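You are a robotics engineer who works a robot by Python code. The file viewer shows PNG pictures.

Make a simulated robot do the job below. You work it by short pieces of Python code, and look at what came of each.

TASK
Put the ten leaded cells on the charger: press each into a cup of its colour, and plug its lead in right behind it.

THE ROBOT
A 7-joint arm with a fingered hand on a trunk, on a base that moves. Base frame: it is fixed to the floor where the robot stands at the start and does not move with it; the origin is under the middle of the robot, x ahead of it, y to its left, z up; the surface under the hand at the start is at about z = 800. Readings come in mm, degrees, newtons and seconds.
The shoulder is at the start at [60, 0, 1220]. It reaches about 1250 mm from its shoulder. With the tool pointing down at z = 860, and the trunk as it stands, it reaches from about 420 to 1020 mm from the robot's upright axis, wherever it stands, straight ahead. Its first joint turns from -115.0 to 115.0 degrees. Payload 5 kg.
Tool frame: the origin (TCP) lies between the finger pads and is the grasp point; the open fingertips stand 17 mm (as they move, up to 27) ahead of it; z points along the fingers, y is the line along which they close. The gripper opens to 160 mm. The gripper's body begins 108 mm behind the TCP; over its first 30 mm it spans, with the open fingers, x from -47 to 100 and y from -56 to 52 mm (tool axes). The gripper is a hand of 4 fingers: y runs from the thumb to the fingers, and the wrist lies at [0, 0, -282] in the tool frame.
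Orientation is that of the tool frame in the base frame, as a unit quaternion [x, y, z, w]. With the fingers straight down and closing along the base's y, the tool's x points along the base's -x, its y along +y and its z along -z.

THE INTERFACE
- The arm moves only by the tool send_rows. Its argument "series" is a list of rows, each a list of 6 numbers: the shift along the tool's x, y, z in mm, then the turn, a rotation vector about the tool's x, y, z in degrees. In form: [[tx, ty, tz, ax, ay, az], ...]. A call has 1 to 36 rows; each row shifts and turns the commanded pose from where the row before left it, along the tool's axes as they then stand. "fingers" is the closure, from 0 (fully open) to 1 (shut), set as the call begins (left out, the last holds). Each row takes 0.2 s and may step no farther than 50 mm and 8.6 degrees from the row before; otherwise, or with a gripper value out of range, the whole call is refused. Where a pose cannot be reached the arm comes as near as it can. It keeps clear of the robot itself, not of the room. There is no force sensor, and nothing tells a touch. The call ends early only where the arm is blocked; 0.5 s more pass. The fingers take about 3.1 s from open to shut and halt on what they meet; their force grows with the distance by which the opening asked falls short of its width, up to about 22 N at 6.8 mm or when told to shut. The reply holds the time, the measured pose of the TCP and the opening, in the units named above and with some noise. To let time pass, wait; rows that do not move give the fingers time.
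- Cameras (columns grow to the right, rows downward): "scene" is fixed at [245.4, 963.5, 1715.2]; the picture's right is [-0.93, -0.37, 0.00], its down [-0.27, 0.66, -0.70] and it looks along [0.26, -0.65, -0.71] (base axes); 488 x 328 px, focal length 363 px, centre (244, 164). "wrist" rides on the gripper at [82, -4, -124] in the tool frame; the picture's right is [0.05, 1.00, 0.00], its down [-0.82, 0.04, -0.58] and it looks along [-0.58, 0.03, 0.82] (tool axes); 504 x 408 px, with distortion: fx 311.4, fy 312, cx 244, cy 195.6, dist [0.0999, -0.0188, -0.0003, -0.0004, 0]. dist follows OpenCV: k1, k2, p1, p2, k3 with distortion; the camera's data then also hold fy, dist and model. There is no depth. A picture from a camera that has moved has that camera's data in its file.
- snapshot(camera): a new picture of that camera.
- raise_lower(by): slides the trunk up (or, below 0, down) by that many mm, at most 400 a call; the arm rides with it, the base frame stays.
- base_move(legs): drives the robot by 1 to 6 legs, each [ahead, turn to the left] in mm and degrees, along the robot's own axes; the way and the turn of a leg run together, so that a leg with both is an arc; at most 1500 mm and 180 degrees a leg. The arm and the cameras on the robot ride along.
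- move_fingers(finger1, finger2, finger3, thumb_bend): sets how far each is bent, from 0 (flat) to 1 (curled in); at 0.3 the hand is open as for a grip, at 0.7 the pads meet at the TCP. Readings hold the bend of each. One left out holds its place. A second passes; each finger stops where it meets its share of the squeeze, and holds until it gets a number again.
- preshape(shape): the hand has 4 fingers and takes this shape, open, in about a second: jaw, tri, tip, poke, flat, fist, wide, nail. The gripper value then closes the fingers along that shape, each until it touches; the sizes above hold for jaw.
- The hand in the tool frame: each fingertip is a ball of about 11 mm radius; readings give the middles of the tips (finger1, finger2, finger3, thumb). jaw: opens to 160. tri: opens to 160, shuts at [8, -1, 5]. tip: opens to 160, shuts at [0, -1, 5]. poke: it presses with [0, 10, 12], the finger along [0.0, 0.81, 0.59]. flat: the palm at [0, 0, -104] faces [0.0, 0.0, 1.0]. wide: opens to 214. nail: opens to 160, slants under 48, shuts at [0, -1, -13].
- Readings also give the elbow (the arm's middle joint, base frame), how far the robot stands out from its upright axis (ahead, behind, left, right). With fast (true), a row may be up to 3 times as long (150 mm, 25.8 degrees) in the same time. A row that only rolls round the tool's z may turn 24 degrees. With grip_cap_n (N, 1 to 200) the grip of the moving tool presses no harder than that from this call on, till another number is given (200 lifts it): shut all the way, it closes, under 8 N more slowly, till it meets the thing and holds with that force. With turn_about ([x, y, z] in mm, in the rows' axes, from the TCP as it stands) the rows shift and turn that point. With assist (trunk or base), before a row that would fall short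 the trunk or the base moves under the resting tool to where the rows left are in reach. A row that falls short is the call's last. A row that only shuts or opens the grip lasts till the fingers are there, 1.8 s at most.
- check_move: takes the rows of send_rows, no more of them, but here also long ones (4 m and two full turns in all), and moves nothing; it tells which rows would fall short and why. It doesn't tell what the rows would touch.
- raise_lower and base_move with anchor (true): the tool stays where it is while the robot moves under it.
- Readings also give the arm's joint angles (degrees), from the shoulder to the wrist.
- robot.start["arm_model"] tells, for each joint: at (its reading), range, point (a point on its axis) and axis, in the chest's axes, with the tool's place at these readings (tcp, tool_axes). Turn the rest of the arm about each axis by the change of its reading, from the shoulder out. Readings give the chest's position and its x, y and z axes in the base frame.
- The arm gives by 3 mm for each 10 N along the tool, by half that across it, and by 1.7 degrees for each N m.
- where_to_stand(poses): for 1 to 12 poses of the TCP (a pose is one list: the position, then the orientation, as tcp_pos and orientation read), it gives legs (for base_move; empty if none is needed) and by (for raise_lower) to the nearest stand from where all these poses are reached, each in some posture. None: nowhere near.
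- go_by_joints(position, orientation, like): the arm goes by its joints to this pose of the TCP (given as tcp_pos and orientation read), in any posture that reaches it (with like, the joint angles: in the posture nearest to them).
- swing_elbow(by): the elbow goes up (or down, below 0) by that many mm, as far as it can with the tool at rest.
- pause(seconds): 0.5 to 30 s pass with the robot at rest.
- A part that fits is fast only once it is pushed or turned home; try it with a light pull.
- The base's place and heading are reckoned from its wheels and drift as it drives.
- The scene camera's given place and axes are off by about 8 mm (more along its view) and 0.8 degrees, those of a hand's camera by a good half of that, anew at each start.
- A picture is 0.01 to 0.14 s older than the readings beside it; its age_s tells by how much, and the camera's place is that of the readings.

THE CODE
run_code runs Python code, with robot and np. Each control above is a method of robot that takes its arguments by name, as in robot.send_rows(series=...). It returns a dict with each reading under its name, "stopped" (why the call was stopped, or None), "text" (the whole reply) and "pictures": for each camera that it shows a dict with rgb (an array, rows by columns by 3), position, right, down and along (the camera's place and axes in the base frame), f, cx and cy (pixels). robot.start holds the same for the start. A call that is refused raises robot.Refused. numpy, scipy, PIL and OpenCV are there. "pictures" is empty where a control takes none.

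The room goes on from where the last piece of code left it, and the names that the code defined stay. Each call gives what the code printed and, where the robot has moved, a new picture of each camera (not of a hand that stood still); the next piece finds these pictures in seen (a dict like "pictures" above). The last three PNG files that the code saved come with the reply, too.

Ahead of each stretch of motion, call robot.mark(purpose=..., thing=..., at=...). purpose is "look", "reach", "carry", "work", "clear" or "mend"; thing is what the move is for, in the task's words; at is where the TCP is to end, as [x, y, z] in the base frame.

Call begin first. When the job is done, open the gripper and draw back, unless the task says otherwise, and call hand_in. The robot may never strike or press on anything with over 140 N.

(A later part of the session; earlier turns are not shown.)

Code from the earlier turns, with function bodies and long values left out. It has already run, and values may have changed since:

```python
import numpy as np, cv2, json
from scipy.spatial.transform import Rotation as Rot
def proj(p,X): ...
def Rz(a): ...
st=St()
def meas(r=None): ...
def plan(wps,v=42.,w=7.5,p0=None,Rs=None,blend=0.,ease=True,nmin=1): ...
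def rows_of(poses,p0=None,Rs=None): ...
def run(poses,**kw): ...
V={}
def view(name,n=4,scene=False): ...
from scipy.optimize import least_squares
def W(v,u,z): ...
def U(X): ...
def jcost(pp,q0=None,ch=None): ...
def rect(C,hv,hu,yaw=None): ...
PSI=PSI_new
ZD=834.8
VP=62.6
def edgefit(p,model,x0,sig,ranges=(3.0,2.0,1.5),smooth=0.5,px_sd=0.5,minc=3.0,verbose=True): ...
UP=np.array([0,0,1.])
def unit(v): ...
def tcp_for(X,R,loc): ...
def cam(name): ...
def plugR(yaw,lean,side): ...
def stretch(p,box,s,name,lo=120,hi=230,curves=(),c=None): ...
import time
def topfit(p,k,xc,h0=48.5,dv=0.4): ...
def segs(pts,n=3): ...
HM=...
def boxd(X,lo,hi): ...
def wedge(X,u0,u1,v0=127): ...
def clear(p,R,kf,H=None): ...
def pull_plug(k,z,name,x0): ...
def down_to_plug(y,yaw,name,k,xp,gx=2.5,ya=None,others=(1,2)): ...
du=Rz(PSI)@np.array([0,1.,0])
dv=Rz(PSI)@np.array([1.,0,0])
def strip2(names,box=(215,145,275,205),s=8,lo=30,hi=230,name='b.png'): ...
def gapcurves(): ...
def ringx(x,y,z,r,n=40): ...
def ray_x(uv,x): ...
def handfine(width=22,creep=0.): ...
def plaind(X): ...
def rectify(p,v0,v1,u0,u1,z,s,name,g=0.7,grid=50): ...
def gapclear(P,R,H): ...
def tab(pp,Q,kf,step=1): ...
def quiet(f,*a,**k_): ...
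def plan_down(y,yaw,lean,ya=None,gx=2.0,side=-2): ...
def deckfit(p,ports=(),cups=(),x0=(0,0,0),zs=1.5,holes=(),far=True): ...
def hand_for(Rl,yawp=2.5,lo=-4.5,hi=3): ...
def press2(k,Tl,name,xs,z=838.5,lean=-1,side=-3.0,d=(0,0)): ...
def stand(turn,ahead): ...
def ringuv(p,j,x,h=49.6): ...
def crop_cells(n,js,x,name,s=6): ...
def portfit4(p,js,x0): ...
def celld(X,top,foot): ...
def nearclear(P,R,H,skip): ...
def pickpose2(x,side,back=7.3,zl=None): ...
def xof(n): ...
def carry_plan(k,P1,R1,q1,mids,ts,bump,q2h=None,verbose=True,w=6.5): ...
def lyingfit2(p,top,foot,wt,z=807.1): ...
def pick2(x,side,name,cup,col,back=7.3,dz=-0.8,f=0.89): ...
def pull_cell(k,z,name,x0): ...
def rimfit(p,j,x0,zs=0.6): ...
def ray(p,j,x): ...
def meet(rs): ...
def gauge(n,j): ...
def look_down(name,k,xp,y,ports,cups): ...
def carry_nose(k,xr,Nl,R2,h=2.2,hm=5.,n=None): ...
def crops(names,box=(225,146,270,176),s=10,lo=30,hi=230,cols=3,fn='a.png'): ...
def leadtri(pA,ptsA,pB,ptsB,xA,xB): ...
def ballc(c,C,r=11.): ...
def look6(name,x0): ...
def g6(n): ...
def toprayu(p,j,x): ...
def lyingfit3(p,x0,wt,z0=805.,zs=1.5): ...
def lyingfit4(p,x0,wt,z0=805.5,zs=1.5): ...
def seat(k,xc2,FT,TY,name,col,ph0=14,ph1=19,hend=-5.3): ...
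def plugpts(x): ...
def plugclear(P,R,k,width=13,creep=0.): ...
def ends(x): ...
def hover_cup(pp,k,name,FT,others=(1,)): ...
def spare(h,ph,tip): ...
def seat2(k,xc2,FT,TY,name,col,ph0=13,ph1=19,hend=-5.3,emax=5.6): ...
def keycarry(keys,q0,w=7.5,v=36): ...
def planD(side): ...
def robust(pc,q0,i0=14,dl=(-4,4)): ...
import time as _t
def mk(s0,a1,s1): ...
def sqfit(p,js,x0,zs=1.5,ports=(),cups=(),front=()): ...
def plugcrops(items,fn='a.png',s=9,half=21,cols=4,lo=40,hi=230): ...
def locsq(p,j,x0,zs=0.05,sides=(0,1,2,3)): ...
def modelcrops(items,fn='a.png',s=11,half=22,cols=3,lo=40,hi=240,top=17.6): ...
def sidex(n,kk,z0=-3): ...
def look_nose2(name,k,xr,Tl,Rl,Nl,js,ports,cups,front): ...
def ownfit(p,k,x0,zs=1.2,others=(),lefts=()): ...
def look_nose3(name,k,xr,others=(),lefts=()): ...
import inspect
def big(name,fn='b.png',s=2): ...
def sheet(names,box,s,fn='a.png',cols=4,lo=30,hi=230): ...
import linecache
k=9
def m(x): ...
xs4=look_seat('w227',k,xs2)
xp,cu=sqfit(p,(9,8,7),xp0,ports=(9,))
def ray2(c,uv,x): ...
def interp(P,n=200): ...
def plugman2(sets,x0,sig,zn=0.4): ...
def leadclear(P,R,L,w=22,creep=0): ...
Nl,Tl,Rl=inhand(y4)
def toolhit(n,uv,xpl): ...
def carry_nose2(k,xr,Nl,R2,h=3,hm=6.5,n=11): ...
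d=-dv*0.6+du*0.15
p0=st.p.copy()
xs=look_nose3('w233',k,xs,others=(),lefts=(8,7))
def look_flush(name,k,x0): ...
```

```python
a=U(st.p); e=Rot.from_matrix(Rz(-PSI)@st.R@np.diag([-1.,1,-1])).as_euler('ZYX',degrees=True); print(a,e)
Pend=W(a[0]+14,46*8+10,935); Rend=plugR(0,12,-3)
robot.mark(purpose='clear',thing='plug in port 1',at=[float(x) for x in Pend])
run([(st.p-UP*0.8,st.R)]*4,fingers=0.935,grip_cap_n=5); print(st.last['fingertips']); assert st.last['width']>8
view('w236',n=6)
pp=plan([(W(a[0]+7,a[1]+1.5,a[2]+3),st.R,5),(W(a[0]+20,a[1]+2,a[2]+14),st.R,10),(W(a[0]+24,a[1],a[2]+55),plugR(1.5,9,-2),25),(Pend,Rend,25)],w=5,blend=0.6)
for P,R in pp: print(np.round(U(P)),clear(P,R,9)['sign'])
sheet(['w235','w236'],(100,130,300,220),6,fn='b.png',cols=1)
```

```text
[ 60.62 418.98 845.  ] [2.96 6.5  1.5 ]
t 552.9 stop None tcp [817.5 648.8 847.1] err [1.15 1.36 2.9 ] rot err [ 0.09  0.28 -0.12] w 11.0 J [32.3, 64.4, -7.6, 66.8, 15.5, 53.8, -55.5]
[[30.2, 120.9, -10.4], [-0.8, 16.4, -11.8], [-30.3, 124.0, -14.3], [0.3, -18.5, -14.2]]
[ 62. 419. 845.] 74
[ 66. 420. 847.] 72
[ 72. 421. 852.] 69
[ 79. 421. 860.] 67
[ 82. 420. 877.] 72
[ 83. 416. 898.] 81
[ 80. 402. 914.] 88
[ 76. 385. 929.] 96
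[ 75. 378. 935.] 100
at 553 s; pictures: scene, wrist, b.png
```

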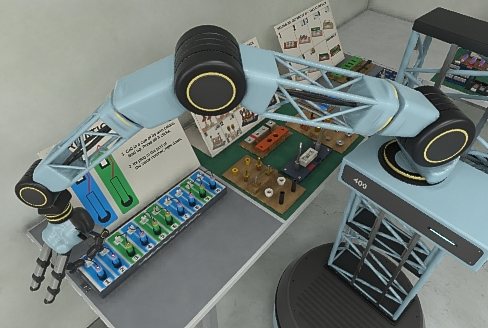

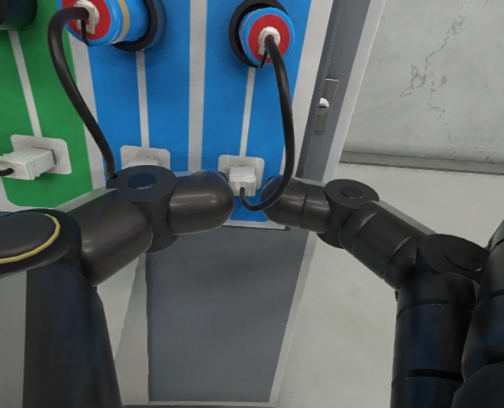

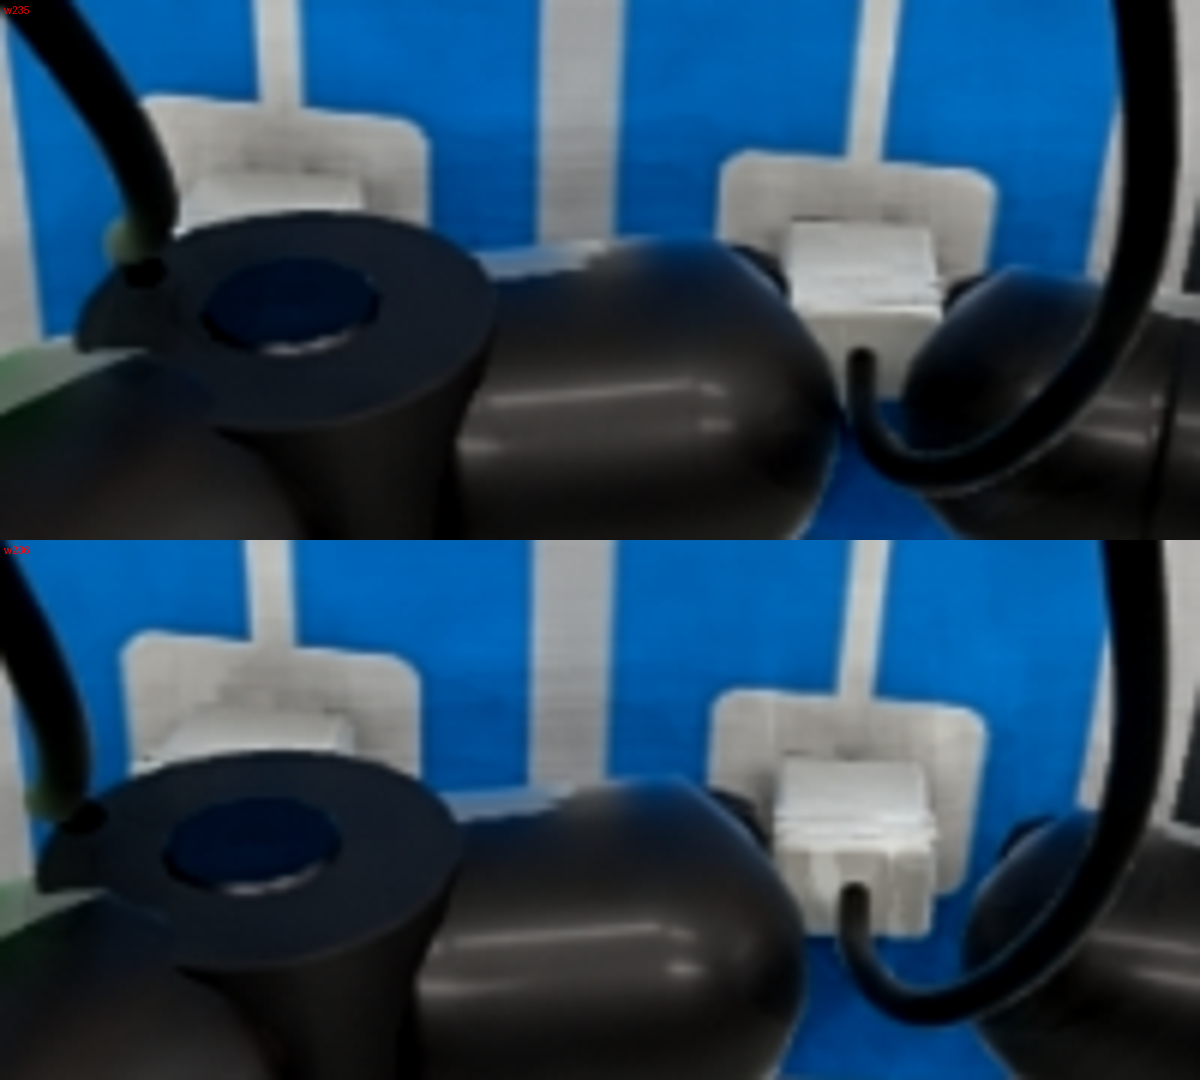

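```python
Pend=W(a[0]+14,46*8+12,932); Rend=plugR(0,10,-3)
pp=plan([(W(a[0]+7,a[1]+0.2,a[2]+3),st.R,5),(W(a[0]+20,a[1]+1,a[2]+14),st.R,10),(W(a[0]+24,a[1],a[2]+55),plugR(1.5,9,-2),25),(Pend,Rend,25)],w=5,blend=0.6)
assert 'every row is in reach' in robot.check_move(series=rows_of(pp))['text']
run(pp); time.sleep(0.6)
p=view('w237',n=10,scene=True); c=cam(p)
xo,cu=sqfit(p,(9,8,7,6),(-2.3,2.5,-3))
stretch(p,(60,20,380,200),4,'b.png',0,250,curves=cu,c=c)
modelcrops([('w237',j,xo,0) for j in (9,8,7,6)],'a.png',cols=2,s=12,half=20)
```

```text
t 555.2 stop None tcp [818.3 607.3 933.6] err [0.74 1.26 1.6 ] rot err [-0.05 -0.09 -0.34] w 10.0 J [36.1, 56.6, -7.4, 71.2, 17.7, 59.1, -57.4]
fit [-3.    2.83 -2.62] sd [0.1  0.08 0.33] rms 0.4 n 71 / 80
at 555 s; pictures: scene, wrist, b.png, a.png
```

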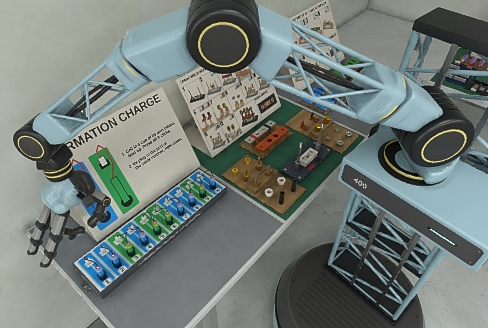

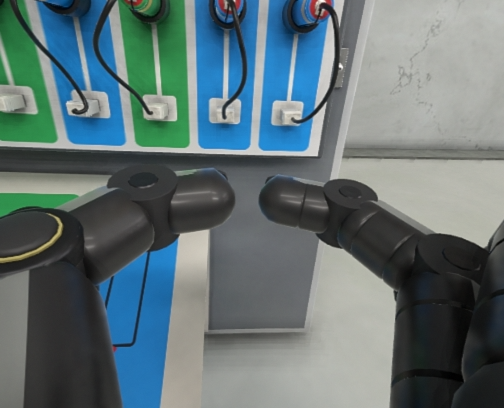

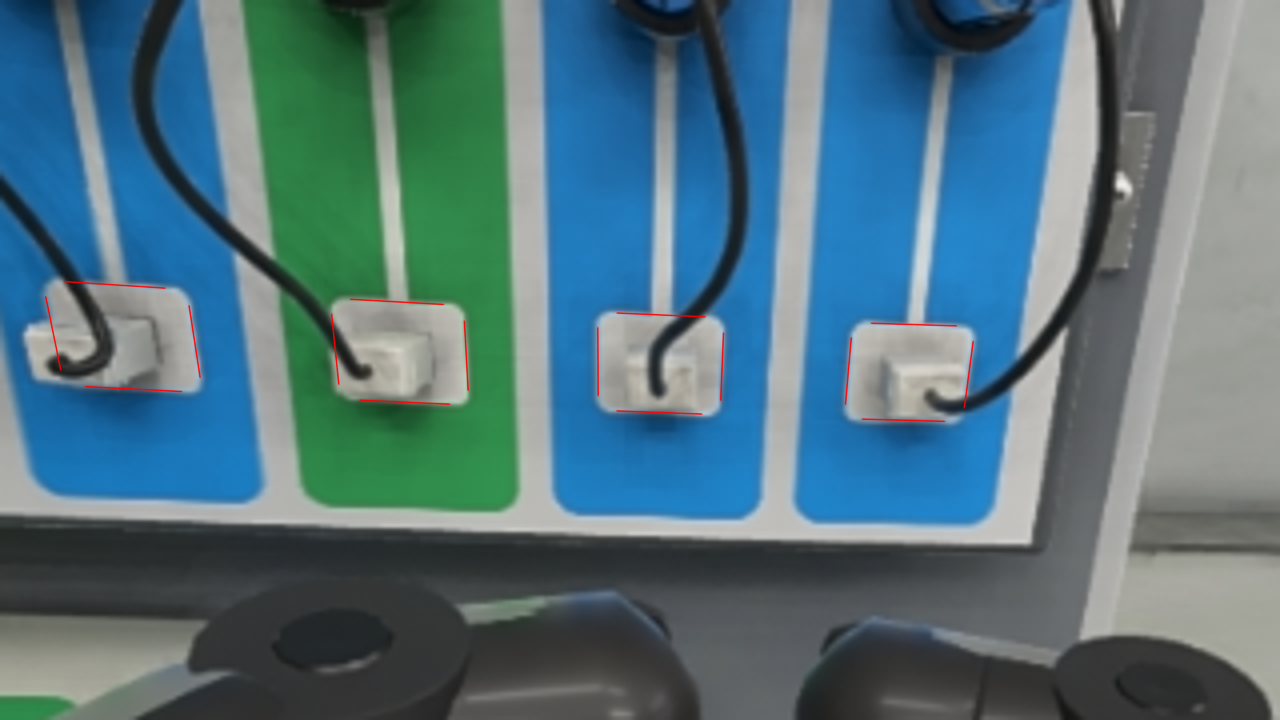

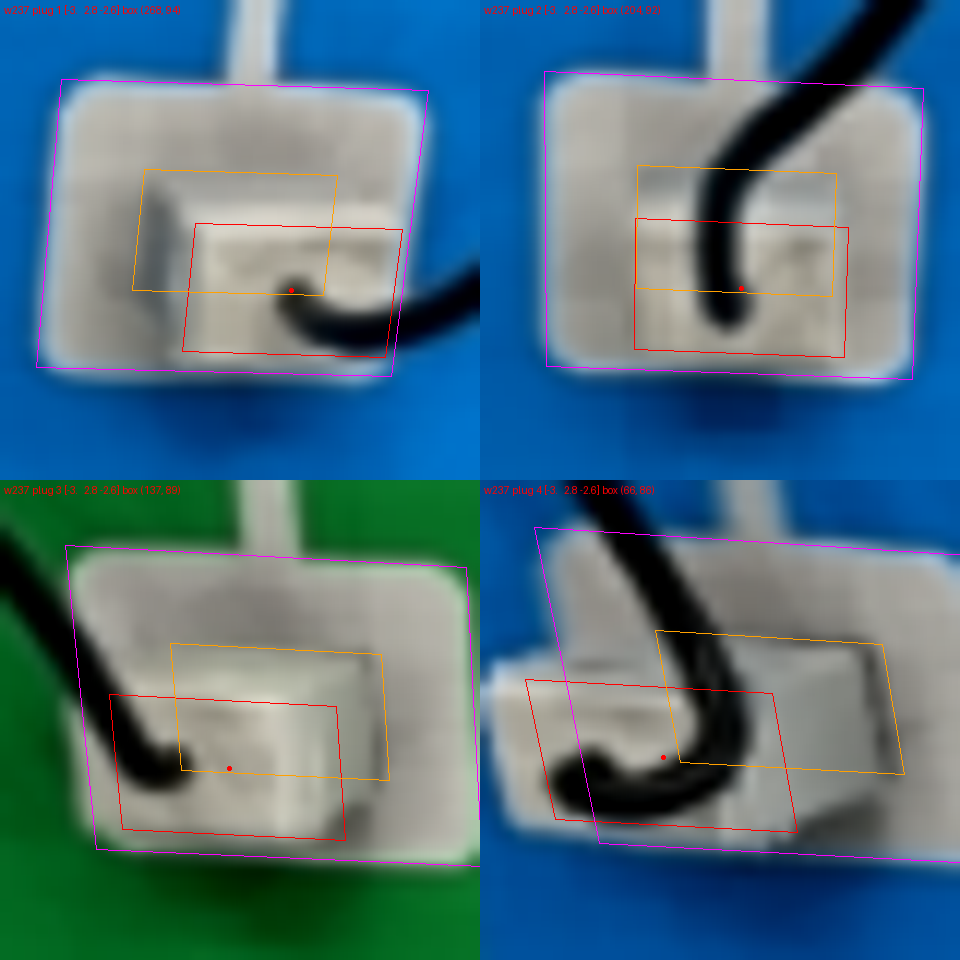

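```python
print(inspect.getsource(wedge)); print(HM[-23:])
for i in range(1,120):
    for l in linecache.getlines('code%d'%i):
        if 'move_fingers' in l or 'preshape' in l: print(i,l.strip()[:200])
print(st.last.keys()); print(st.last['text'])
big('w237')
```

```text
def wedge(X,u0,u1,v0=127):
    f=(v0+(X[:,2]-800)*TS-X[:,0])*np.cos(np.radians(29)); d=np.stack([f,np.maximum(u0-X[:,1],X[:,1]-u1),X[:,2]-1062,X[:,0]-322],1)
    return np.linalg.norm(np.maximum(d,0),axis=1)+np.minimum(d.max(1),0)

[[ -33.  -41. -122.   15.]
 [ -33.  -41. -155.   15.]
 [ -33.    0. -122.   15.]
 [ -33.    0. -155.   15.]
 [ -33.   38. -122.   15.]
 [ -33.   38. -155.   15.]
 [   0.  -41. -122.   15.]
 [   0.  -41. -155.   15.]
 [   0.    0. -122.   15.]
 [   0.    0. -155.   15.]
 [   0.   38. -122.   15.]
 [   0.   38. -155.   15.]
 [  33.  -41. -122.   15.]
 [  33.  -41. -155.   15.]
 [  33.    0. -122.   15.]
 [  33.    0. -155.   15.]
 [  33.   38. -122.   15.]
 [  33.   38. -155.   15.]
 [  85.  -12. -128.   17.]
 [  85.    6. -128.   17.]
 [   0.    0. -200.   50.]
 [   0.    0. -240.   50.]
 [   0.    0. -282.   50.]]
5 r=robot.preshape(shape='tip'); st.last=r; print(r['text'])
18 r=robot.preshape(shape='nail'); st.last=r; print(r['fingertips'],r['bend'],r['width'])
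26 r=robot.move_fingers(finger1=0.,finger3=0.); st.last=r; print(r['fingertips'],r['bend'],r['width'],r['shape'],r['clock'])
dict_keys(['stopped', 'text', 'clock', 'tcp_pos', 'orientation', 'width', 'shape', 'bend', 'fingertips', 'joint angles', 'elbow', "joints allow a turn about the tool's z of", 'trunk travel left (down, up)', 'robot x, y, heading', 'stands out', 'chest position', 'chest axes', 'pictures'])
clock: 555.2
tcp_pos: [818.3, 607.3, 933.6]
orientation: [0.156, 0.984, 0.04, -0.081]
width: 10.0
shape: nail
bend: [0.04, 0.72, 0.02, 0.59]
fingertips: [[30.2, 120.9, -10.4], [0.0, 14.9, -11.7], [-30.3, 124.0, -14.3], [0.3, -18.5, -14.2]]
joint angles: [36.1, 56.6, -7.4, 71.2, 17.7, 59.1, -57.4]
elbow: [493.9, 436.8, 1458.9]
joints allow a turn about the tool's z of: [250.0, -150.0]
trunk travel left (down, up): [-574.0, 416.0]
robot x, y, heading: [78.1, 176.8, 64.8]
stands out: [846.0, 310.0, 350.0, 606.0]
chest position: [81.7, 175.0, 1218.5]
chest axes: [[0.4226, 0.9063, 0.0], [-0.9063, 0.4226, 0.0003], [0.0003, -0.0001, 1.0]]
at 555 s; pictures: b.png
```

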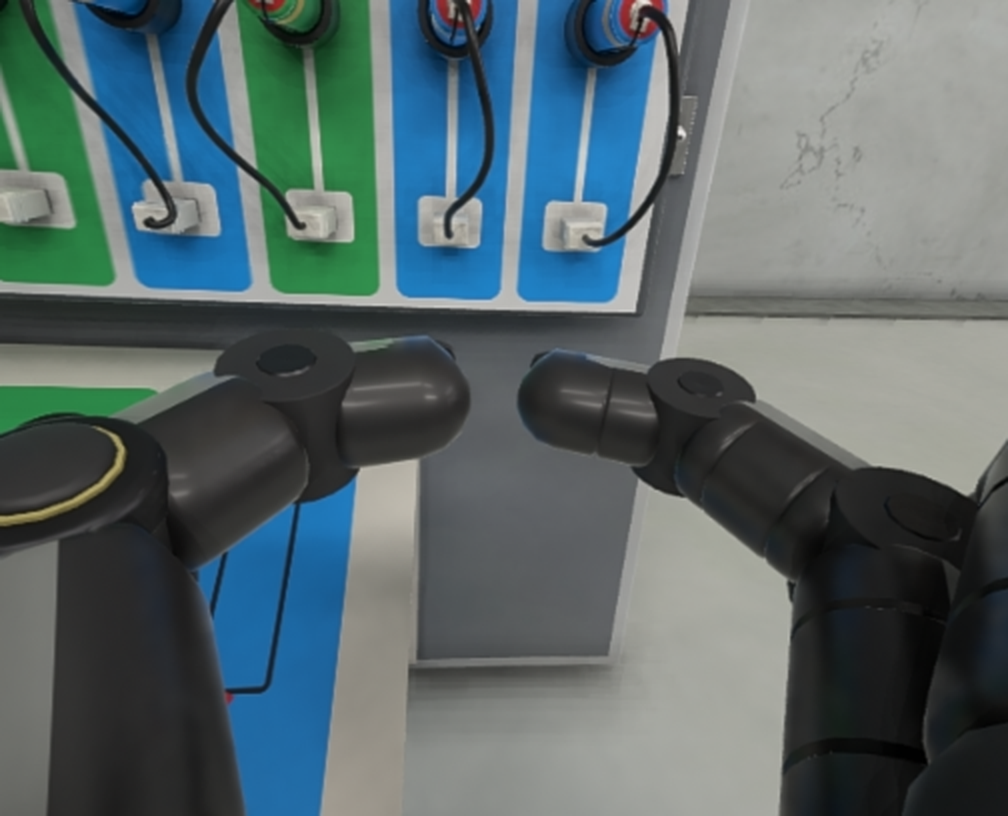

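```python
Pl=W(58,255,940); Rl_=plugR(0,6,-2)
pp=plan([(Pl,Rl_)],v=40,w=5)
assert 'every row is in reach' in robot.check_move(series=rows_of(pp))['text']
robot.mark(purpose='mend',thing='plugs that the thumb levered loose; first the plug in port 10',at=[float(x) for x in W(62.6,0,856)])
r=robot.preshape(shape='tip'); st.last=r; print(r['fingertips'],r['bend'],r['width'])
run(pp); time.sleep(0.6)
p=view('w238',n=10,scene=True); c=cam(p)
x238,cu=sqfit(p,(8,7,6,5,4,3),(-2.3,2.8,-2.6))
stretch(p,(0,0,504,200),3,'b.png',0,250,curves=cu,c=c)
```

```text
[[30.2, 120.9, -10.4], [-0.1, 86.7, 7.5], [-30.3, 124.0, -14.3], [-0.1, -88.2, 6.4]] [0.04, 0.32, 0.02, 0.32] 158.4
t 557.6 stop None tcp [762.7 493.1 942.2] err [-0.25  0.73  2.2 ] rot err [-0.29  0.05  0.  ] w 159.7 J [39.5, 45.8, -8.3, 92.9, 15.8, 46.3, -63.8]
fit [-1.77  2.72 -2.42] sd [0.1  0.06 0.18] rms 0.49 n 103 / 120
at 558 s; pictures: scene, wrist, b.png
```

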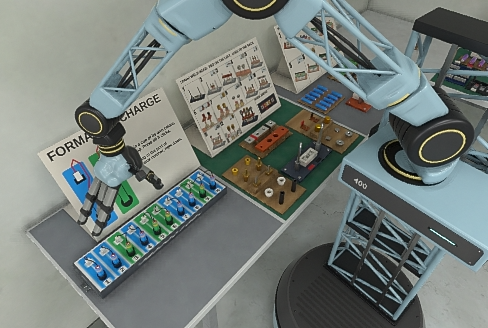

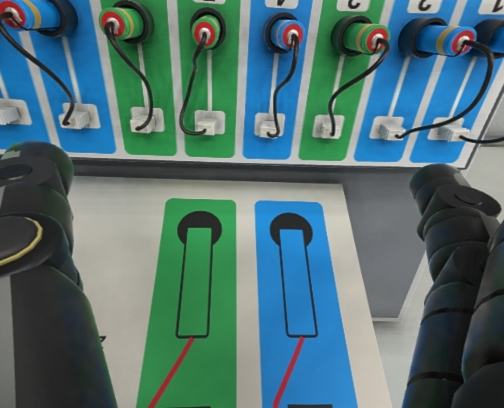

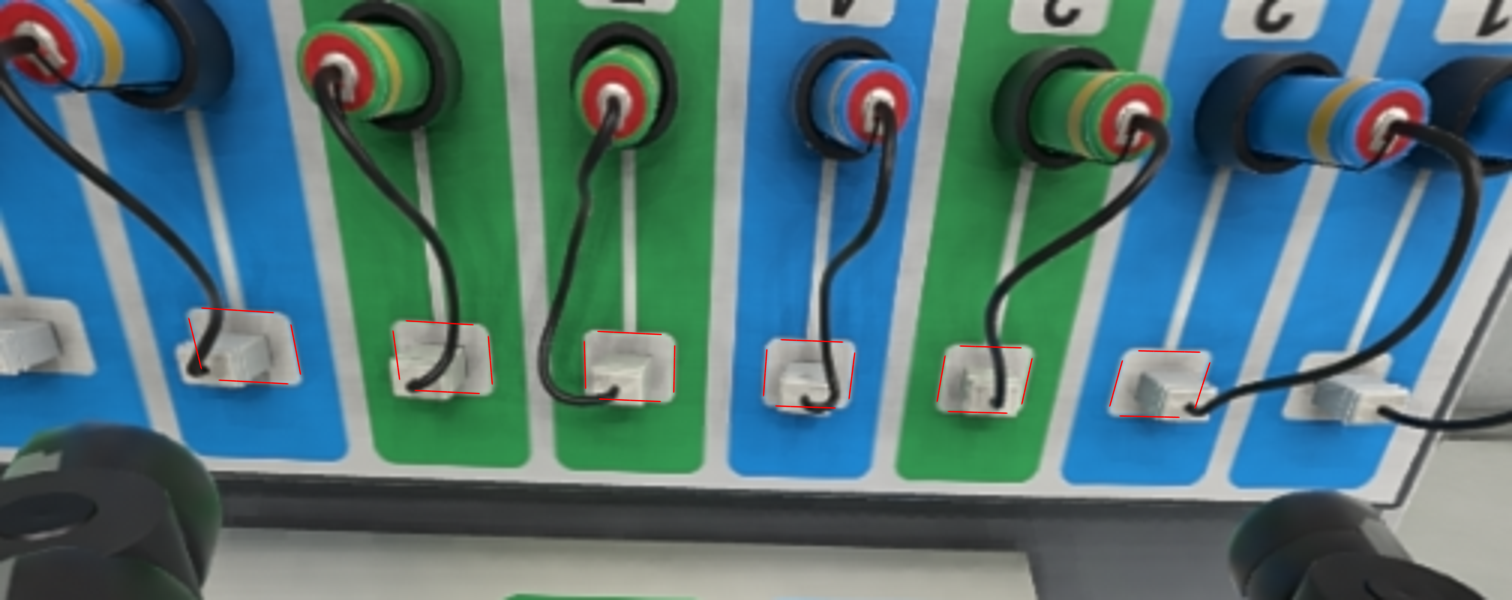

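```python
Pl=W(58,105,940); Rl_=plugR(0,6,-2)
pp=plan([(Pl,Rl_)],v=40,w=5)
assert 'every row is in reach' in robot.check_move(series=rows_of(pp))['text']
run(pp); time.sleep(0.6)
p=view('w239',n=10,scene=True); c=cam(p)
x239,cu=sqfit(p,(5,4,3,2,1,0),(-2.0,2.8,-2.4))
stretch(p,(0,0,504,200),3,'b.png',0,250,curves=cu,c=c)
modelcrops([('w239',j,x239,0) for j in (0,1,2,3)]+[('w238',j,x238,0) for j in (4,5,6,7,8)],'a.png',cols=3,s=11,half=20)
```

```text
t 559.0 stop None tcp [716.4 351.7 942.2] err [0.02 1.91 2.2 ] rot err [-0.15  0.15 -0.22] w 159.7 J [49.1, 39.4, -8.7, 106.6, 16.0, 39.9, -75.8]
fit [-0.86  2.36 -3.62] sd [0.09 0.07 0.2 ] rms 0.4 n 94 / 120
at 559 s; pictures: scene, wrist, b.png, a.png
```

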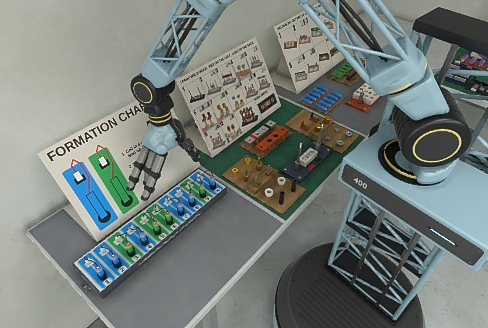

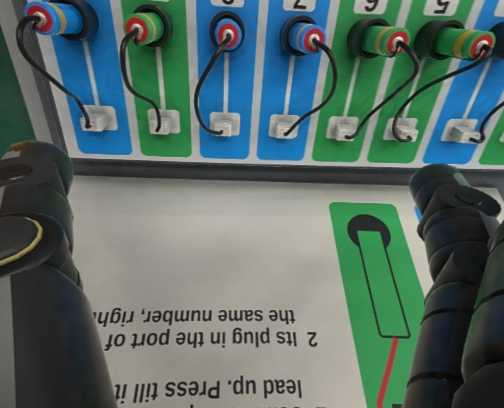

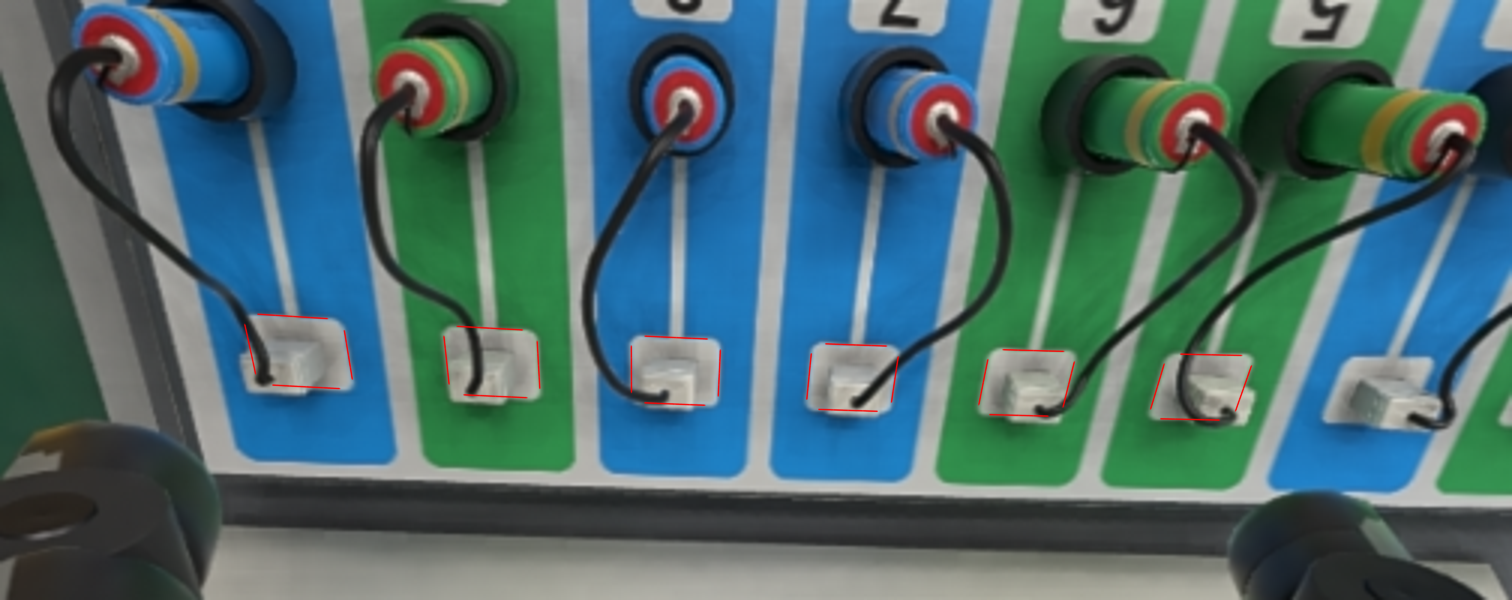

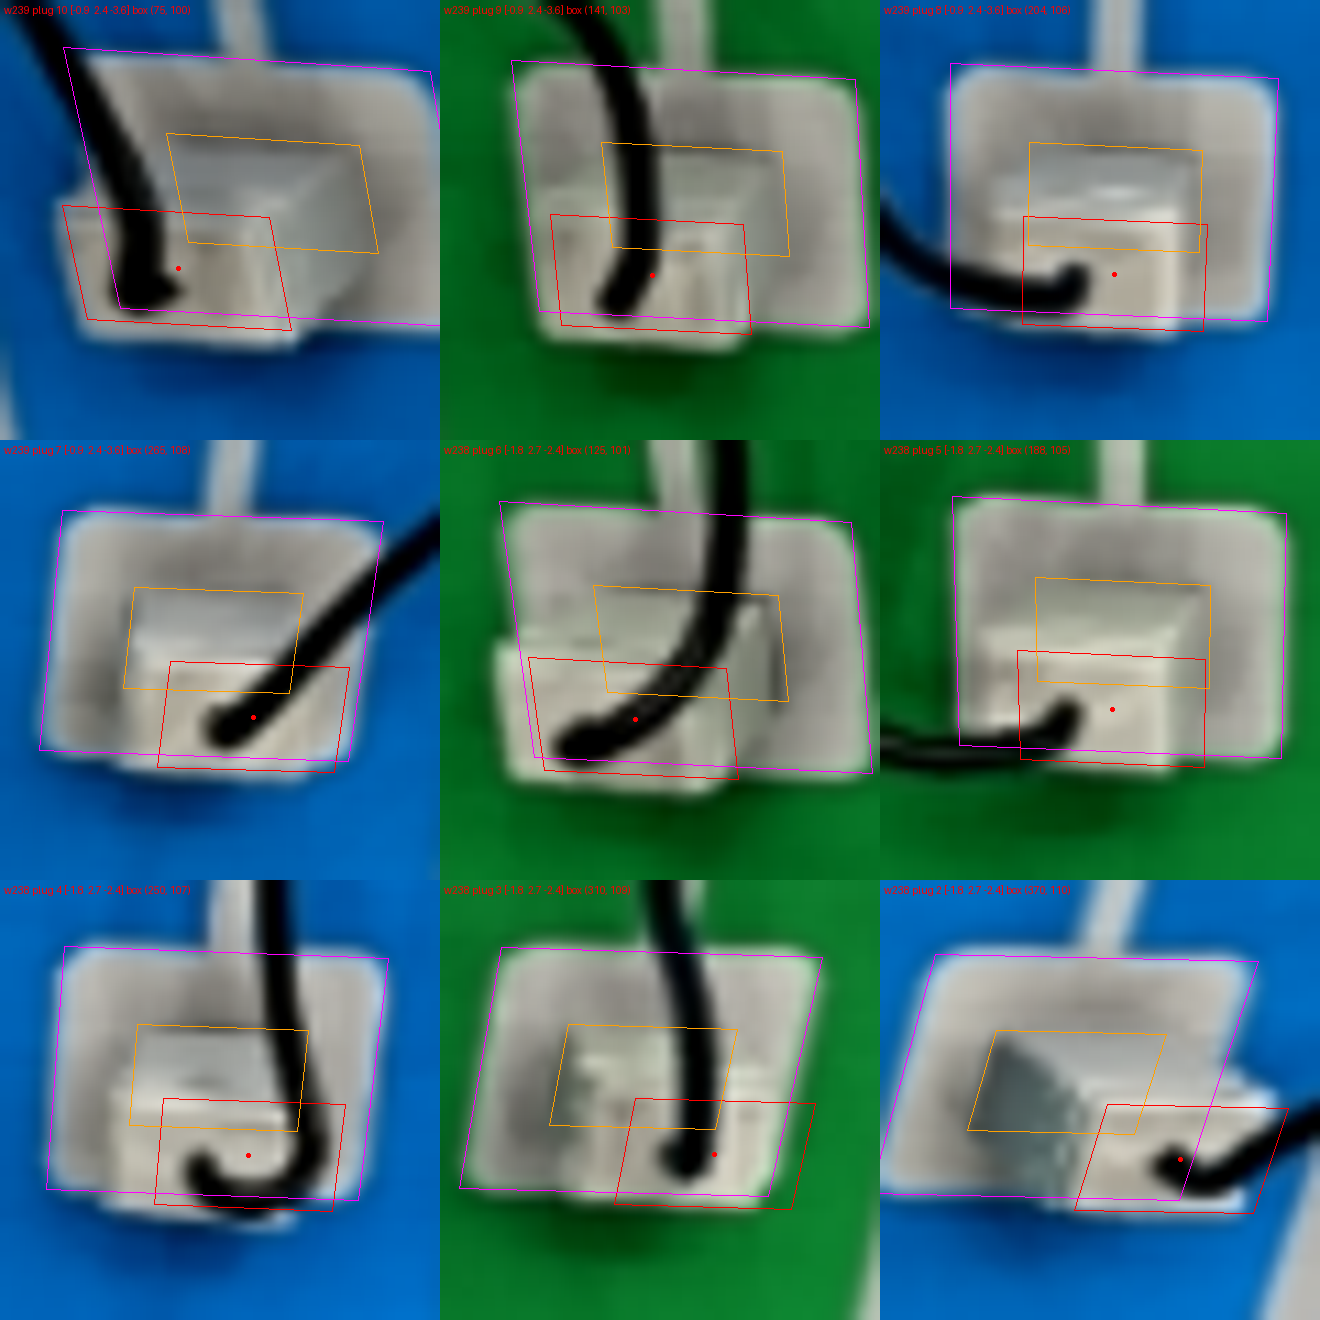

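```python
XO={'w237':xo,'w238':x238,'w239':x239,'w228':xp,'w227':xs4}
for j in range(10):
    rs=[]
    for n in ('w237','w238','w239'):
        c_=cam(V[n]); uv=proj(c_,W(*(XO[n]+[0,46*j,ZD+49.5])))
        if 12<uv[0]<492 and uv[1]>10:
            a_=quiet(topfit,V[n],j,XO[n])[0]; rs.append(n); print('cell',10-j,n,np.round(uv),np.round(a_,2))
    if len(rs)>1: print('   meet',quiet(lambda: meet([toprayu(V[n],j,XO[n]) for n in rs])))
```

```text
cell 10 w239 [39. 16.] [ 0.93  0.47 50.26]
cell 9 w239 [137.  25.] [ 0.1   2.02 60.49]
cell 8 w239 [227.  32.] [ 1.15  0.53 48.96]
cell 7 w239 [313.  37.] [ 1.1   0.23 51.1 ]
cell 6 w238 [112.  21.] [ 1.12  0.47 50.35]
cell 6 w239 [397.  40.] [ 0.97 -0.67 51.32]
   meet (array([ 1.13,  0.22, 49.51]), [0.04, 0.04])
cell 5 w238 [204.  29.] [ 0.26  0.16 54.38]
cell 5 w239 [483.  42.] [ 0.25 -2.04 52.71]
   meet (array([ 2.04, -0.14, 49.79]), [0.04, 0.04])
cell 4 w238 [292.  34.] [ 0.54  0.25 50.39]
cell 3 w238 [377.  38.] [ 0.85 -0.86 51.66]
cell 2 w238 [463.  39.] [ 1.01 -0.18 49.92]
at 559 s; pictures: none, as the robot has not moved
```

```python
TR={}
def addtr(n,j,pts,s,o=(0,0)): TR.setdefault(j,{})[n]=(np.array(pts,float)+.5)/s-.5+o
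for j,pts in {0:[(265,380),(258,350),(240,310),(205,275),(150,232),(90,180),(62,135),(58,95),(75,62),(115,57)],
 1:[(470,392),(476,365),(473,335),(455,308),(415,285),(385,255),(370,200),(370,145),(385,108),(412,92)],
 2:[(665,393),(655,400),(625,388),(598,350),(587,300),(598,245),(630,190),(665,140),(685,108)],
 3:[(855,404),(880,380),(910,348),(965,315),(995,280),(1004,225),(995,170),(970,135),(943,120)],
 4:[(1040,410),(1060,408),(1090,365),(1130,325),(1190,272),(1238,230),(1250,190),(1232,152),(1198,128)],
 5:[(1228,412),(1215,420),(1192,410),(1183,380),(1200,330),(1255,280),(1330,238),(1410,200),(1460,170),(1468,150),(1452,143)],
 6:[(1413,417),(1440,423),(1448,405),(1450,375),(1480,335),(1510,312)]}.items(): addtr('w239',j,pts,3)
for j,pts in {3:[(203,370),(197,368),(210,340),(216,310),(200,265),(150,215),(70,160),(15,105),(0,65),(25,45)],
 4:[(415,385),(440,375),(453,335),(450,280),(425,230),(375,175),(335,115),(325,85),(338,72)],
 5:[(614,390),(595,400),(560,397),(545,365),(555,305),(578,235),(587,170),(605,130),(612,100)],
 6:[(805,400),(820,407),(833,395),(827,345),(825,290),(850,250),(878,210),(888,160),(882,108)],
 7:[(996,403),(997,370),(990,330),(1005,290),(1060,245),(1125,200),(1157,155),(1155,128),(1135,120)],
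 8:[(1192,407),(1200,411),(1240,392),(1310,376),(1390,340),(1450,275),(1472,205),(1455,150),(1395,127)],
 9:[(1383,409),(1410,422),(1460,423),(1510,415)]}.items(): addtr('w238',j,pts,3)
for j,pts in {6:[(60,360),(55,368),(85,368),(103,350),(85,295),(40,230),(0,180)],
 7:[(368,371),(355,368),(325,325),(280,275),(210,215),(160,150),(143,90),(155,30),(172,0)],
 8:[(659,390),(655,355),(680,325),(720,275),(738,215),(735,130),(715,40),(705,0)],
 9:[(930,395),(960,405),(1010,375),(1070,305),(1100,225),(1110,120),(1102,0)]}.items(): addtr('w237',j,pts,4,(60,20))
def fitlead(j,N=24,L=118.,init=None):
    vs=[(cam(V[n]),XO[n],interp(P,150),P) for n,P in TR[j].items()]
    t=np.linspace(0,1,N)[:,None]; B=np.array([[VP,0,17.6],[VP,0,62],[0,0,98],[0,0,51.5]])
    X0=(1-t)**3*B[0]+3*(1-t)**2*t*B[1]+3*(1-t)*t**2*B[2]+t**3*B[3] if init is None else init
    def res(x,wd):
        X=x.reshape(N,3); r=[]
        Xf=np.vstack([X[:-1]+(X[1:]-X[:-1])*f for f in (0,.25,.5,.75)]+[X[-1:]])
        for c_,xo_,I,P in vs:
            Wf=(Xf+xo_+[0,46*j,ZD]); uvf=proj(c_,W(0,0,0)+Wf[:,:1]*dv+Wf[:,1:2]*du+Wf[:,2:]*UP)
            Ps=I[::6]; d=np.linalg.norm(Ps[:,None]-uvf[None],axis=2).min(1); r.append(wd*d)
            uv=np.vstack([uvf[:N-1],uvf[-1:]]); ins=(uv[:,0]>3)&(uv[:,0]<500)&(uv[:,1]>(22 if len(P) and P[-1,1]>15 and P[-1,1]<21 else 3))
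            r.append(wd*np.linalg.norm(uv[:,None]-I[None],axis=2).min(1)*ins); r.append(wd*2*(uv[0]-P[0]))
        sg=np.linalg.norm(np.diff(X,axis=0),axis=1); r.append((sg-sg.mean())*2); r.append([(sg.sum()-L)/15])
        r.append(np.diff(X,2,axis=0).ravel()*0.8); r.append((X[0]-[VP,-1.5,18.3])/[1.5,2,.7]); r.append((X[-1]-[1,0,51.5])/1.); r.append((X[1]-X[0])[:2]/1.2); r.append((X[-2]-X[-1])[:2]/1.2)
        return np.concatenate(r)
    x=X0.ravel()
    for wd in (0.15,0.7): x=least_squares(res,x,args=(wd,),loss='soft_l1',max_nfev=40).x
    return x.reshape(N,3)
LD={}
t0=_t.time()
for j in range(3,10):
    LD[j]=fitlead(j); X=LD[j]; print('lead',10-j,'len',np.linalg.norm(np.diff(X,axis=0),axis=1).sum().round(),(X[[0,2,4,6,8,10,13,16,20]]-[VP,0,0]).round().astype(int).tolist())
print(_t.time()-t0)
```

```text
lead 7 len 103.0 [[1, -2, 18], [-6, 2, 23], [-13, 6, 26], [-19, 9, 32], [-23, 12, 39], [-29, 14, 45], [-37, 14, 56], [-46, 10, 66], [-59, 4, 65]]
lead 6 len 98.0 [[1, -2, 19], [-3, 4, 19], [-11, 7, 20], [-18, 9, 25], [-25, 10, 31], [-30, 11, 37], [-38, 10, 48], [-45, 9, 58], [-57, 3, 64]]
lead 5 len 100.0 [[0, -3, 19], [1, -9, 25], [-3, -16, 26], [-11, -17, 22], [-19, -15, 20], [-27, -12, 23], [-36, -9, 31], [-44, -7, 42], [-53, -3, 56]]
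lead 4 len 93.0 [[1, -3, 19], [-2, 3, 19], [-11, 2, 19], [-18, 0, 22], [-24, -1, 27], [-25, -2, 30], [-22, 0, 33], [-33, -1, 37], [-48, 4, 45]]
lead 3 len 107.0 [[0, -2, 18], [-5, -5, 25], [-12, -8, 30], [-18, -11, 35], [-23, -15, 42], [-29, -17, 49], [-38, -16, 60], [-48, -9, 67], [-59, 2, 58]]
lead 2 len 104.0 [[0, 0, 19], [-3, -1, 27], [-8, -1, 35], [-13, 1, 42], [-17, 4, 49], [-23, 7, 56], [-33, 8, 65], [-45, 5, 71], [-59, 1, 65]]
lead 1 len 109.0 [[0, 0, 18], [-1, 1, 28], [-3, 3, 37], [-8, 5, 45], [-14, 6, 53], [-20, 8, 59], [-31, 7, 68], [-44, 4, 73], [-59, 1, 65]]
17.034870624542236
at 559 s; pictures: none, as the robot has not moved
```

```python
MT=np.array([0,-1.8,5.2]); RP=plugR(-2,10,-4)
def tippose(k,xo_,dvv=0.,duu=0.,h=25.7,R=None):
    """midpoint of the two fingertip balls over port k at height h above the deck"""
    R=RP if R is None else R
    return tcp_for(W(*(xo_+[VP+dvv,46*k+duu,ZD+h])),R,MT),R
def tiphand():
    th=segs([[0,-15.5,4.2,11.5],[0,-27,-18,12.5],[0,-52,-52,15],[0,-42,-112,15]],5); f2=segs([[0,12,6.3,11],[0,31,-11.5,11],[0,46.5,-49,12.5],[0,42,-106,13]],5)
    sp=[segs([[s,124,-14,11],[s,107,-33,11.5],[s,78,-66,13],[s,42,-106,13]],5) for s in (30,-30)]
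    return np.vstack([th,f2,*sp,HM[-23:]])
HT=tiphand()
def tipclear(P,R,xo_,skip=()):
    X=U(P+HT[:,:3]@R.T)-xo_; r=HT[:,3]; d={'sign':(wedge(X,-66,357)-r).min()}
    d['cells']=min((boxd(X,[-7,46*j-7,ZD],[7,46*j+7,ZD+53])-r).min() for j in range(10))
    d['plugs']=min((boxd(X,[VP-3.6,46*j-9,ZD],[VP+3.6,46*j+6,ZD+23])-r).min() for j in range(10) if j not in skip)
    for j,L in LD.items():
        if j not in skip:
            Lf=np.vstack([L,(L[1:]+L[:-1])/2])+[0,46*j,ZD]; m_=(np.linalg.norm(X[:,None]-Lf[None],axis=2)-r[:,None]).min()-1.3
            if m_<12: d['lead%d'%(10-j)]=m_
    return {n:round(float(v),1) for n,v in d.items()}
k=0; x0_=np.array([-0.8,2.4,-3.2])
for kk in range(9): print(10-kk,tipclear(*tippose(kk,x0_,h=24),x0_,skip=(kk,)))
Ph,Rh=tippose(0,x0_,dvv=9,duu=-1,h=52)
pp=plan([(W(64,25,934),plugR(-1,8,-3),14),(Ph,Rh,12)],w=5,blend=1.5)
for P,R in pp: print(np.round(U(P)),tipclear(P,R,x0_))
print(np.round(jcost(pp)[2][-1]))
```

```text
10 {'sign': 50.8, 'cells': 25.0, 'plugs': 6.5}
9 {'sign': 50.8, 'cells': 25.0, 'plugs': 6.5, 'lead7': 9.3}
8 {'sign': 50.8, 'cells': 25.0, 'plugs': 6.5}
7 {'sign': 50.8, 'cells': 25.0, 'plugs': 6.5}
6 {'sign': 50.8, 'cells': 25.0, 'plugs': 6.5, 'lead5': -0.3, 'lead3': -0.3}
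5 {'sign': 50.8, 'cells': 25.0, 'plugs': 6.5, 'lead2': 6.7}
4 {'sign': 60.6, 'cells': 25.0, 'plugs': 6.5, 'lead3': 8.0, 'lead2': 4.4, 'lead1': 8.4}
3 {'sign': 73.4, 'cells': 30.8, 'plugs': 6.5, 'lead2': 7.9, 'lead1': 1.4}
2 {'sign': 73.8, 'cells': 44.0, 'plugs': 6.5, 'lead1': 8.0}
[ 58. 100. 940.] {'sign': 97.0, 'cells': 60.7, 'plugs': 68.8}
[ 59.  87. 939.] {'sign': 95.3, 'cells': 60.3, 'plugs': 67.3}
[ 60.  74. 938.] {'sign': 93.7, 'cells': 60.5, 'plugs': 66.3}
[ 61.  61. 937.] {'sign': 92.0, 'cells': 60.5, 'plugs': 65.8}
[ 62.  48. 936.] {'sign': 90.4, 'cells': 60.9, 'plugs': 64.7}
[ 63.  37. 933.] {'sign': 87.9, 'cells': 60.1, 'plugs': 62.1}
[ 65.  27. 928.] {'sign': 84.0, 'cells': 57.9, 'plugs': 57.3}
[ 66.  20. 922.] {'sign': 78.9, 'cells': 55.4, 'plugs': 50.4}
[ 68.  14. 912.] {'sign': 72.7, 'cells': 53.0, 'plugs': 41.3}
[ 69.  10. 903.] {'sign': 65.9, 'cells': 49.5, 'plugs': 31.5}
[ 71.   5. 893.] {'sign': 59.2, 'cells': 45.1, 'plugs': 22.0}
[ 72.   3. 889.] {'sign': 56.5, 'cells': 43.9, 'plugs': 18.5}
[ 61.  44.  -7. 108.  19.  38. -87.]
at 559 s; pictures: none, as the robot has not moved
```

```python
assert 'every row is in reach' in robot.check_move(series=rows_of(pp))['text']
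run(pp,fingers=0.9625,grip_cap_n=25); time.sleep(0.6)
p=view('w240',n=10,scene=True); c=cam(p); print(st.last['fingertips'],st.last['bend'])
x240,cu=sqfit(p,(1,2,3),x0_); XO['w240']=x240
stretch(p,(150,0,504,240),4,'b.png',0,250,curves=cu+[rect(W(*(x240+[VP,0,ZD])),8.6,11.3),rect(W(*(x240+[VP,0,ZD+17.6])),3.6,6)],c=c)
```

```text
t 561.9 stop None tcp [698.4 250.  891.3] err [0.66 1.64 2.47] rot err [-0.08 -0.07  0.03] w 10.4 J [61.7, 43.5, -5.9, 108.2, 18.3, 38.0, -86.3]
[[29.6, 125.4, -14.6], [0.2, 13.9, 7.6], [-30.3, 124.0, -14.3], [-0.1, -20.9, 3.9]] [0.01, 0.68, 0.02, 0.66]
fit [-1.83  1.14 -1.69] sd [0.14 0.26 0.43] rms 0.5 n 48 / 60
at 562 s; pictures: scene, wrist, b.png
```

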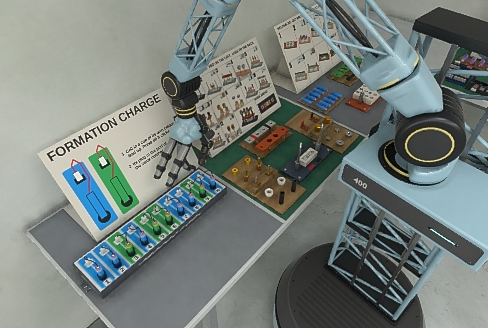

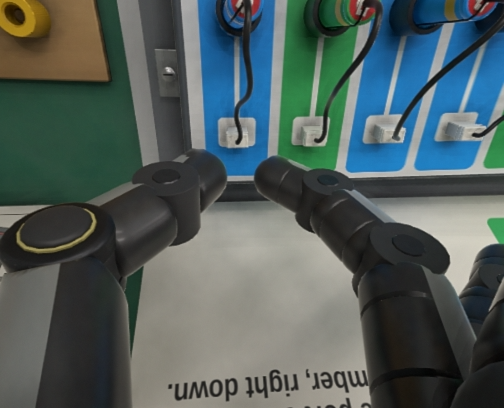

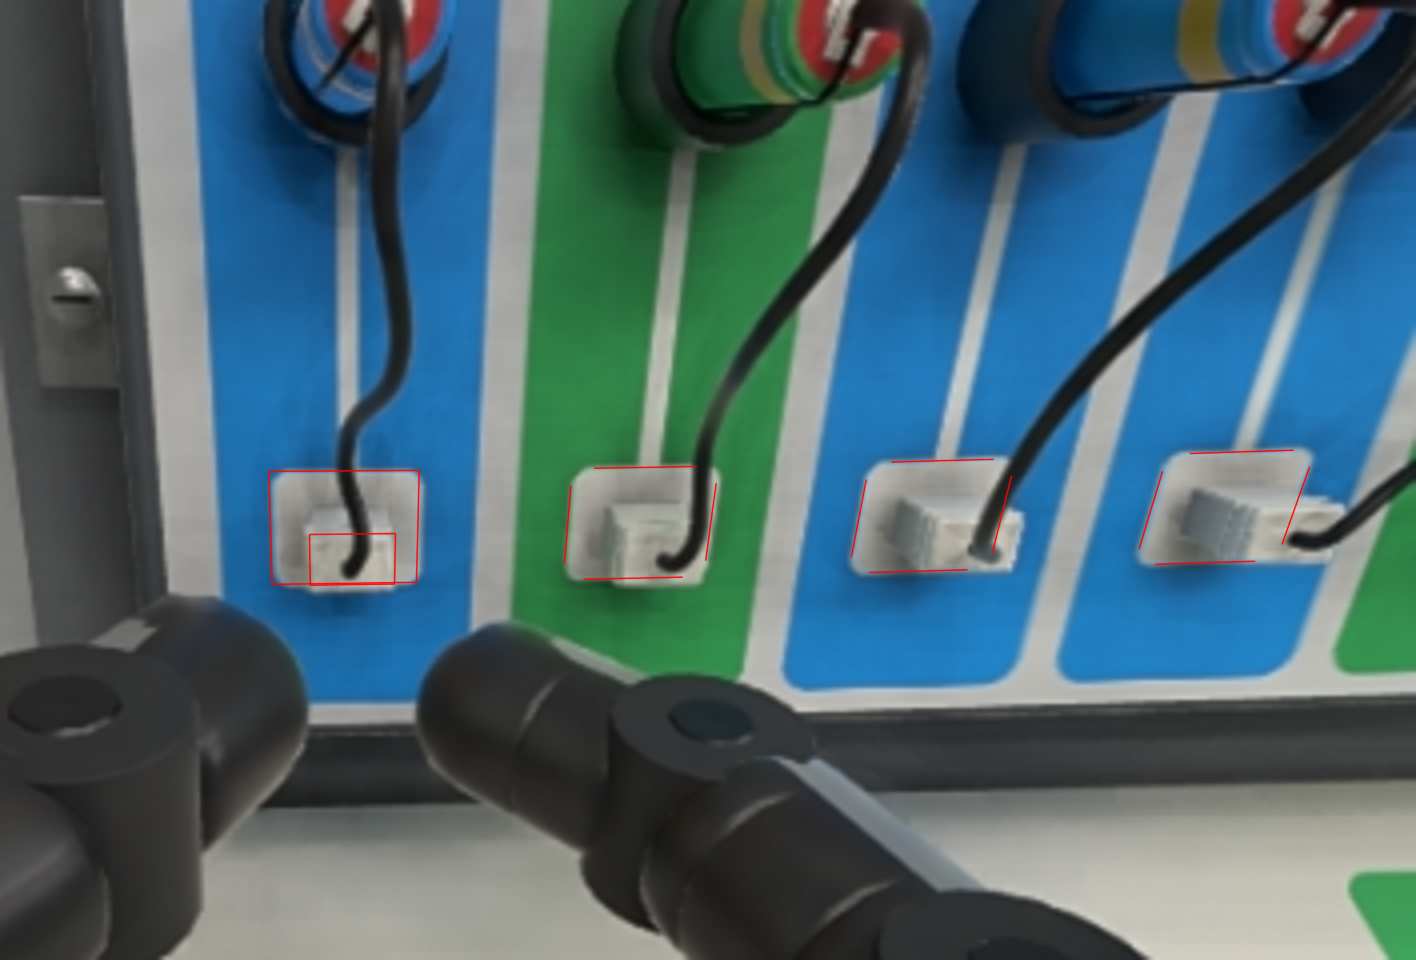

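```python
r=robot.snapshot(camera='wrist'); print({a_:r[a_] for a_ in r if a_ in('fingertips','width','bend','clock')})
def rowfit(p,js,x0,zs=1.5,own=()):
    """outlines of the white squares; sides hidden by the plugs are left out"""
    c=cam(p); cu_=U(c['position'])
    def ln(x,j,a,b,n=8): return (c,np.array([W(*(x+[VP+a[0]+(b[0]-a[0])*t,46*j+a[1]+(b[1]-a[1])*t,ZD])) for t in np.linspace(0,1,n)]),None,None)
    def m(x):
        out=[]
        for j in js:
            d=46*j-cu_[1]
            out+=[ln(x,j,(-8.6,-8),(-8.6,-3.5),5),ln(x,j,(-8.6,3.5),(-8.6,8),5)]
            hi=1 if j in own else 6
            if d>-40: out.append(ln(x,j,(-6,-11.3),(hi,-11.3)))
            if d<30: out.append(ln(x,j,(-6,11.3),(hi,11.3)))
        return out
    x=edgefit(p,m,x0,[2,2,zs],ranges=(3,2,1.5)); return x,[X for _,X,_,_ in m(x)]
x240,cu=rowfit(p,(0,1,2,3),x0_); XO['w240']=x240
def ballfit(p,t0,r0=(11.3,11.)):
    """centres of thumb and finger balls in the tool frame, from their inner outlines"""
    c=cam(p); P,R=p['cmd']; o=R.T@(c['position']-P); out=[]; cv=[]
    for i,(t,sg) in enumerate(zip(t0,(1,-1))):
        def m(x):
            C=np.array([0,x[0],x[1]]); d=unit(C-o); a=unit(np.array([0,sg,0])-d*d[1]*sg); b=np.cross(d,a); D=np.linalg.norm(C-o); rr=x[2]
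            b=b*np.sign(b[0]); th=np.radians(np.linspace(-50,75,22)); Q=C-d*rr**2/D+rr*np.sqrt(1-(rr/D)**2)*(np.cos(th)[:,None]*a+np.sin(th)[:,None]*b)
            return [(c,P+Q@R.T,None,None)]
        x=quiet(edgefit,p,m,[t[1],t[2],r0[i]],[2,2,.4],ranges=(4,2.5,1.5)); out.append(x); cv.append(m(x)[0][1])
    return np.array(out),cv
Bf,cv=ballfit(p,[(0,-20.9,3.9),(0,14,7)]); print(Bf)
stretch(p,(185,105,305,215),9,'b.png',0,250,curves=cu+cv+[rect(W(*(x240+[VP,0,ZD+17.6])),3.6,6)],c=c)
```

```text
{}
fit [-1.81  1.6  -2.62] sd [0.07 0.1  0.22] rms 0.3 n 79 / 80
[[-22.57   3.77  12.9 ]
 [ 14.35   6.25  10.87]]
at 562 s; pictures: b.png
```

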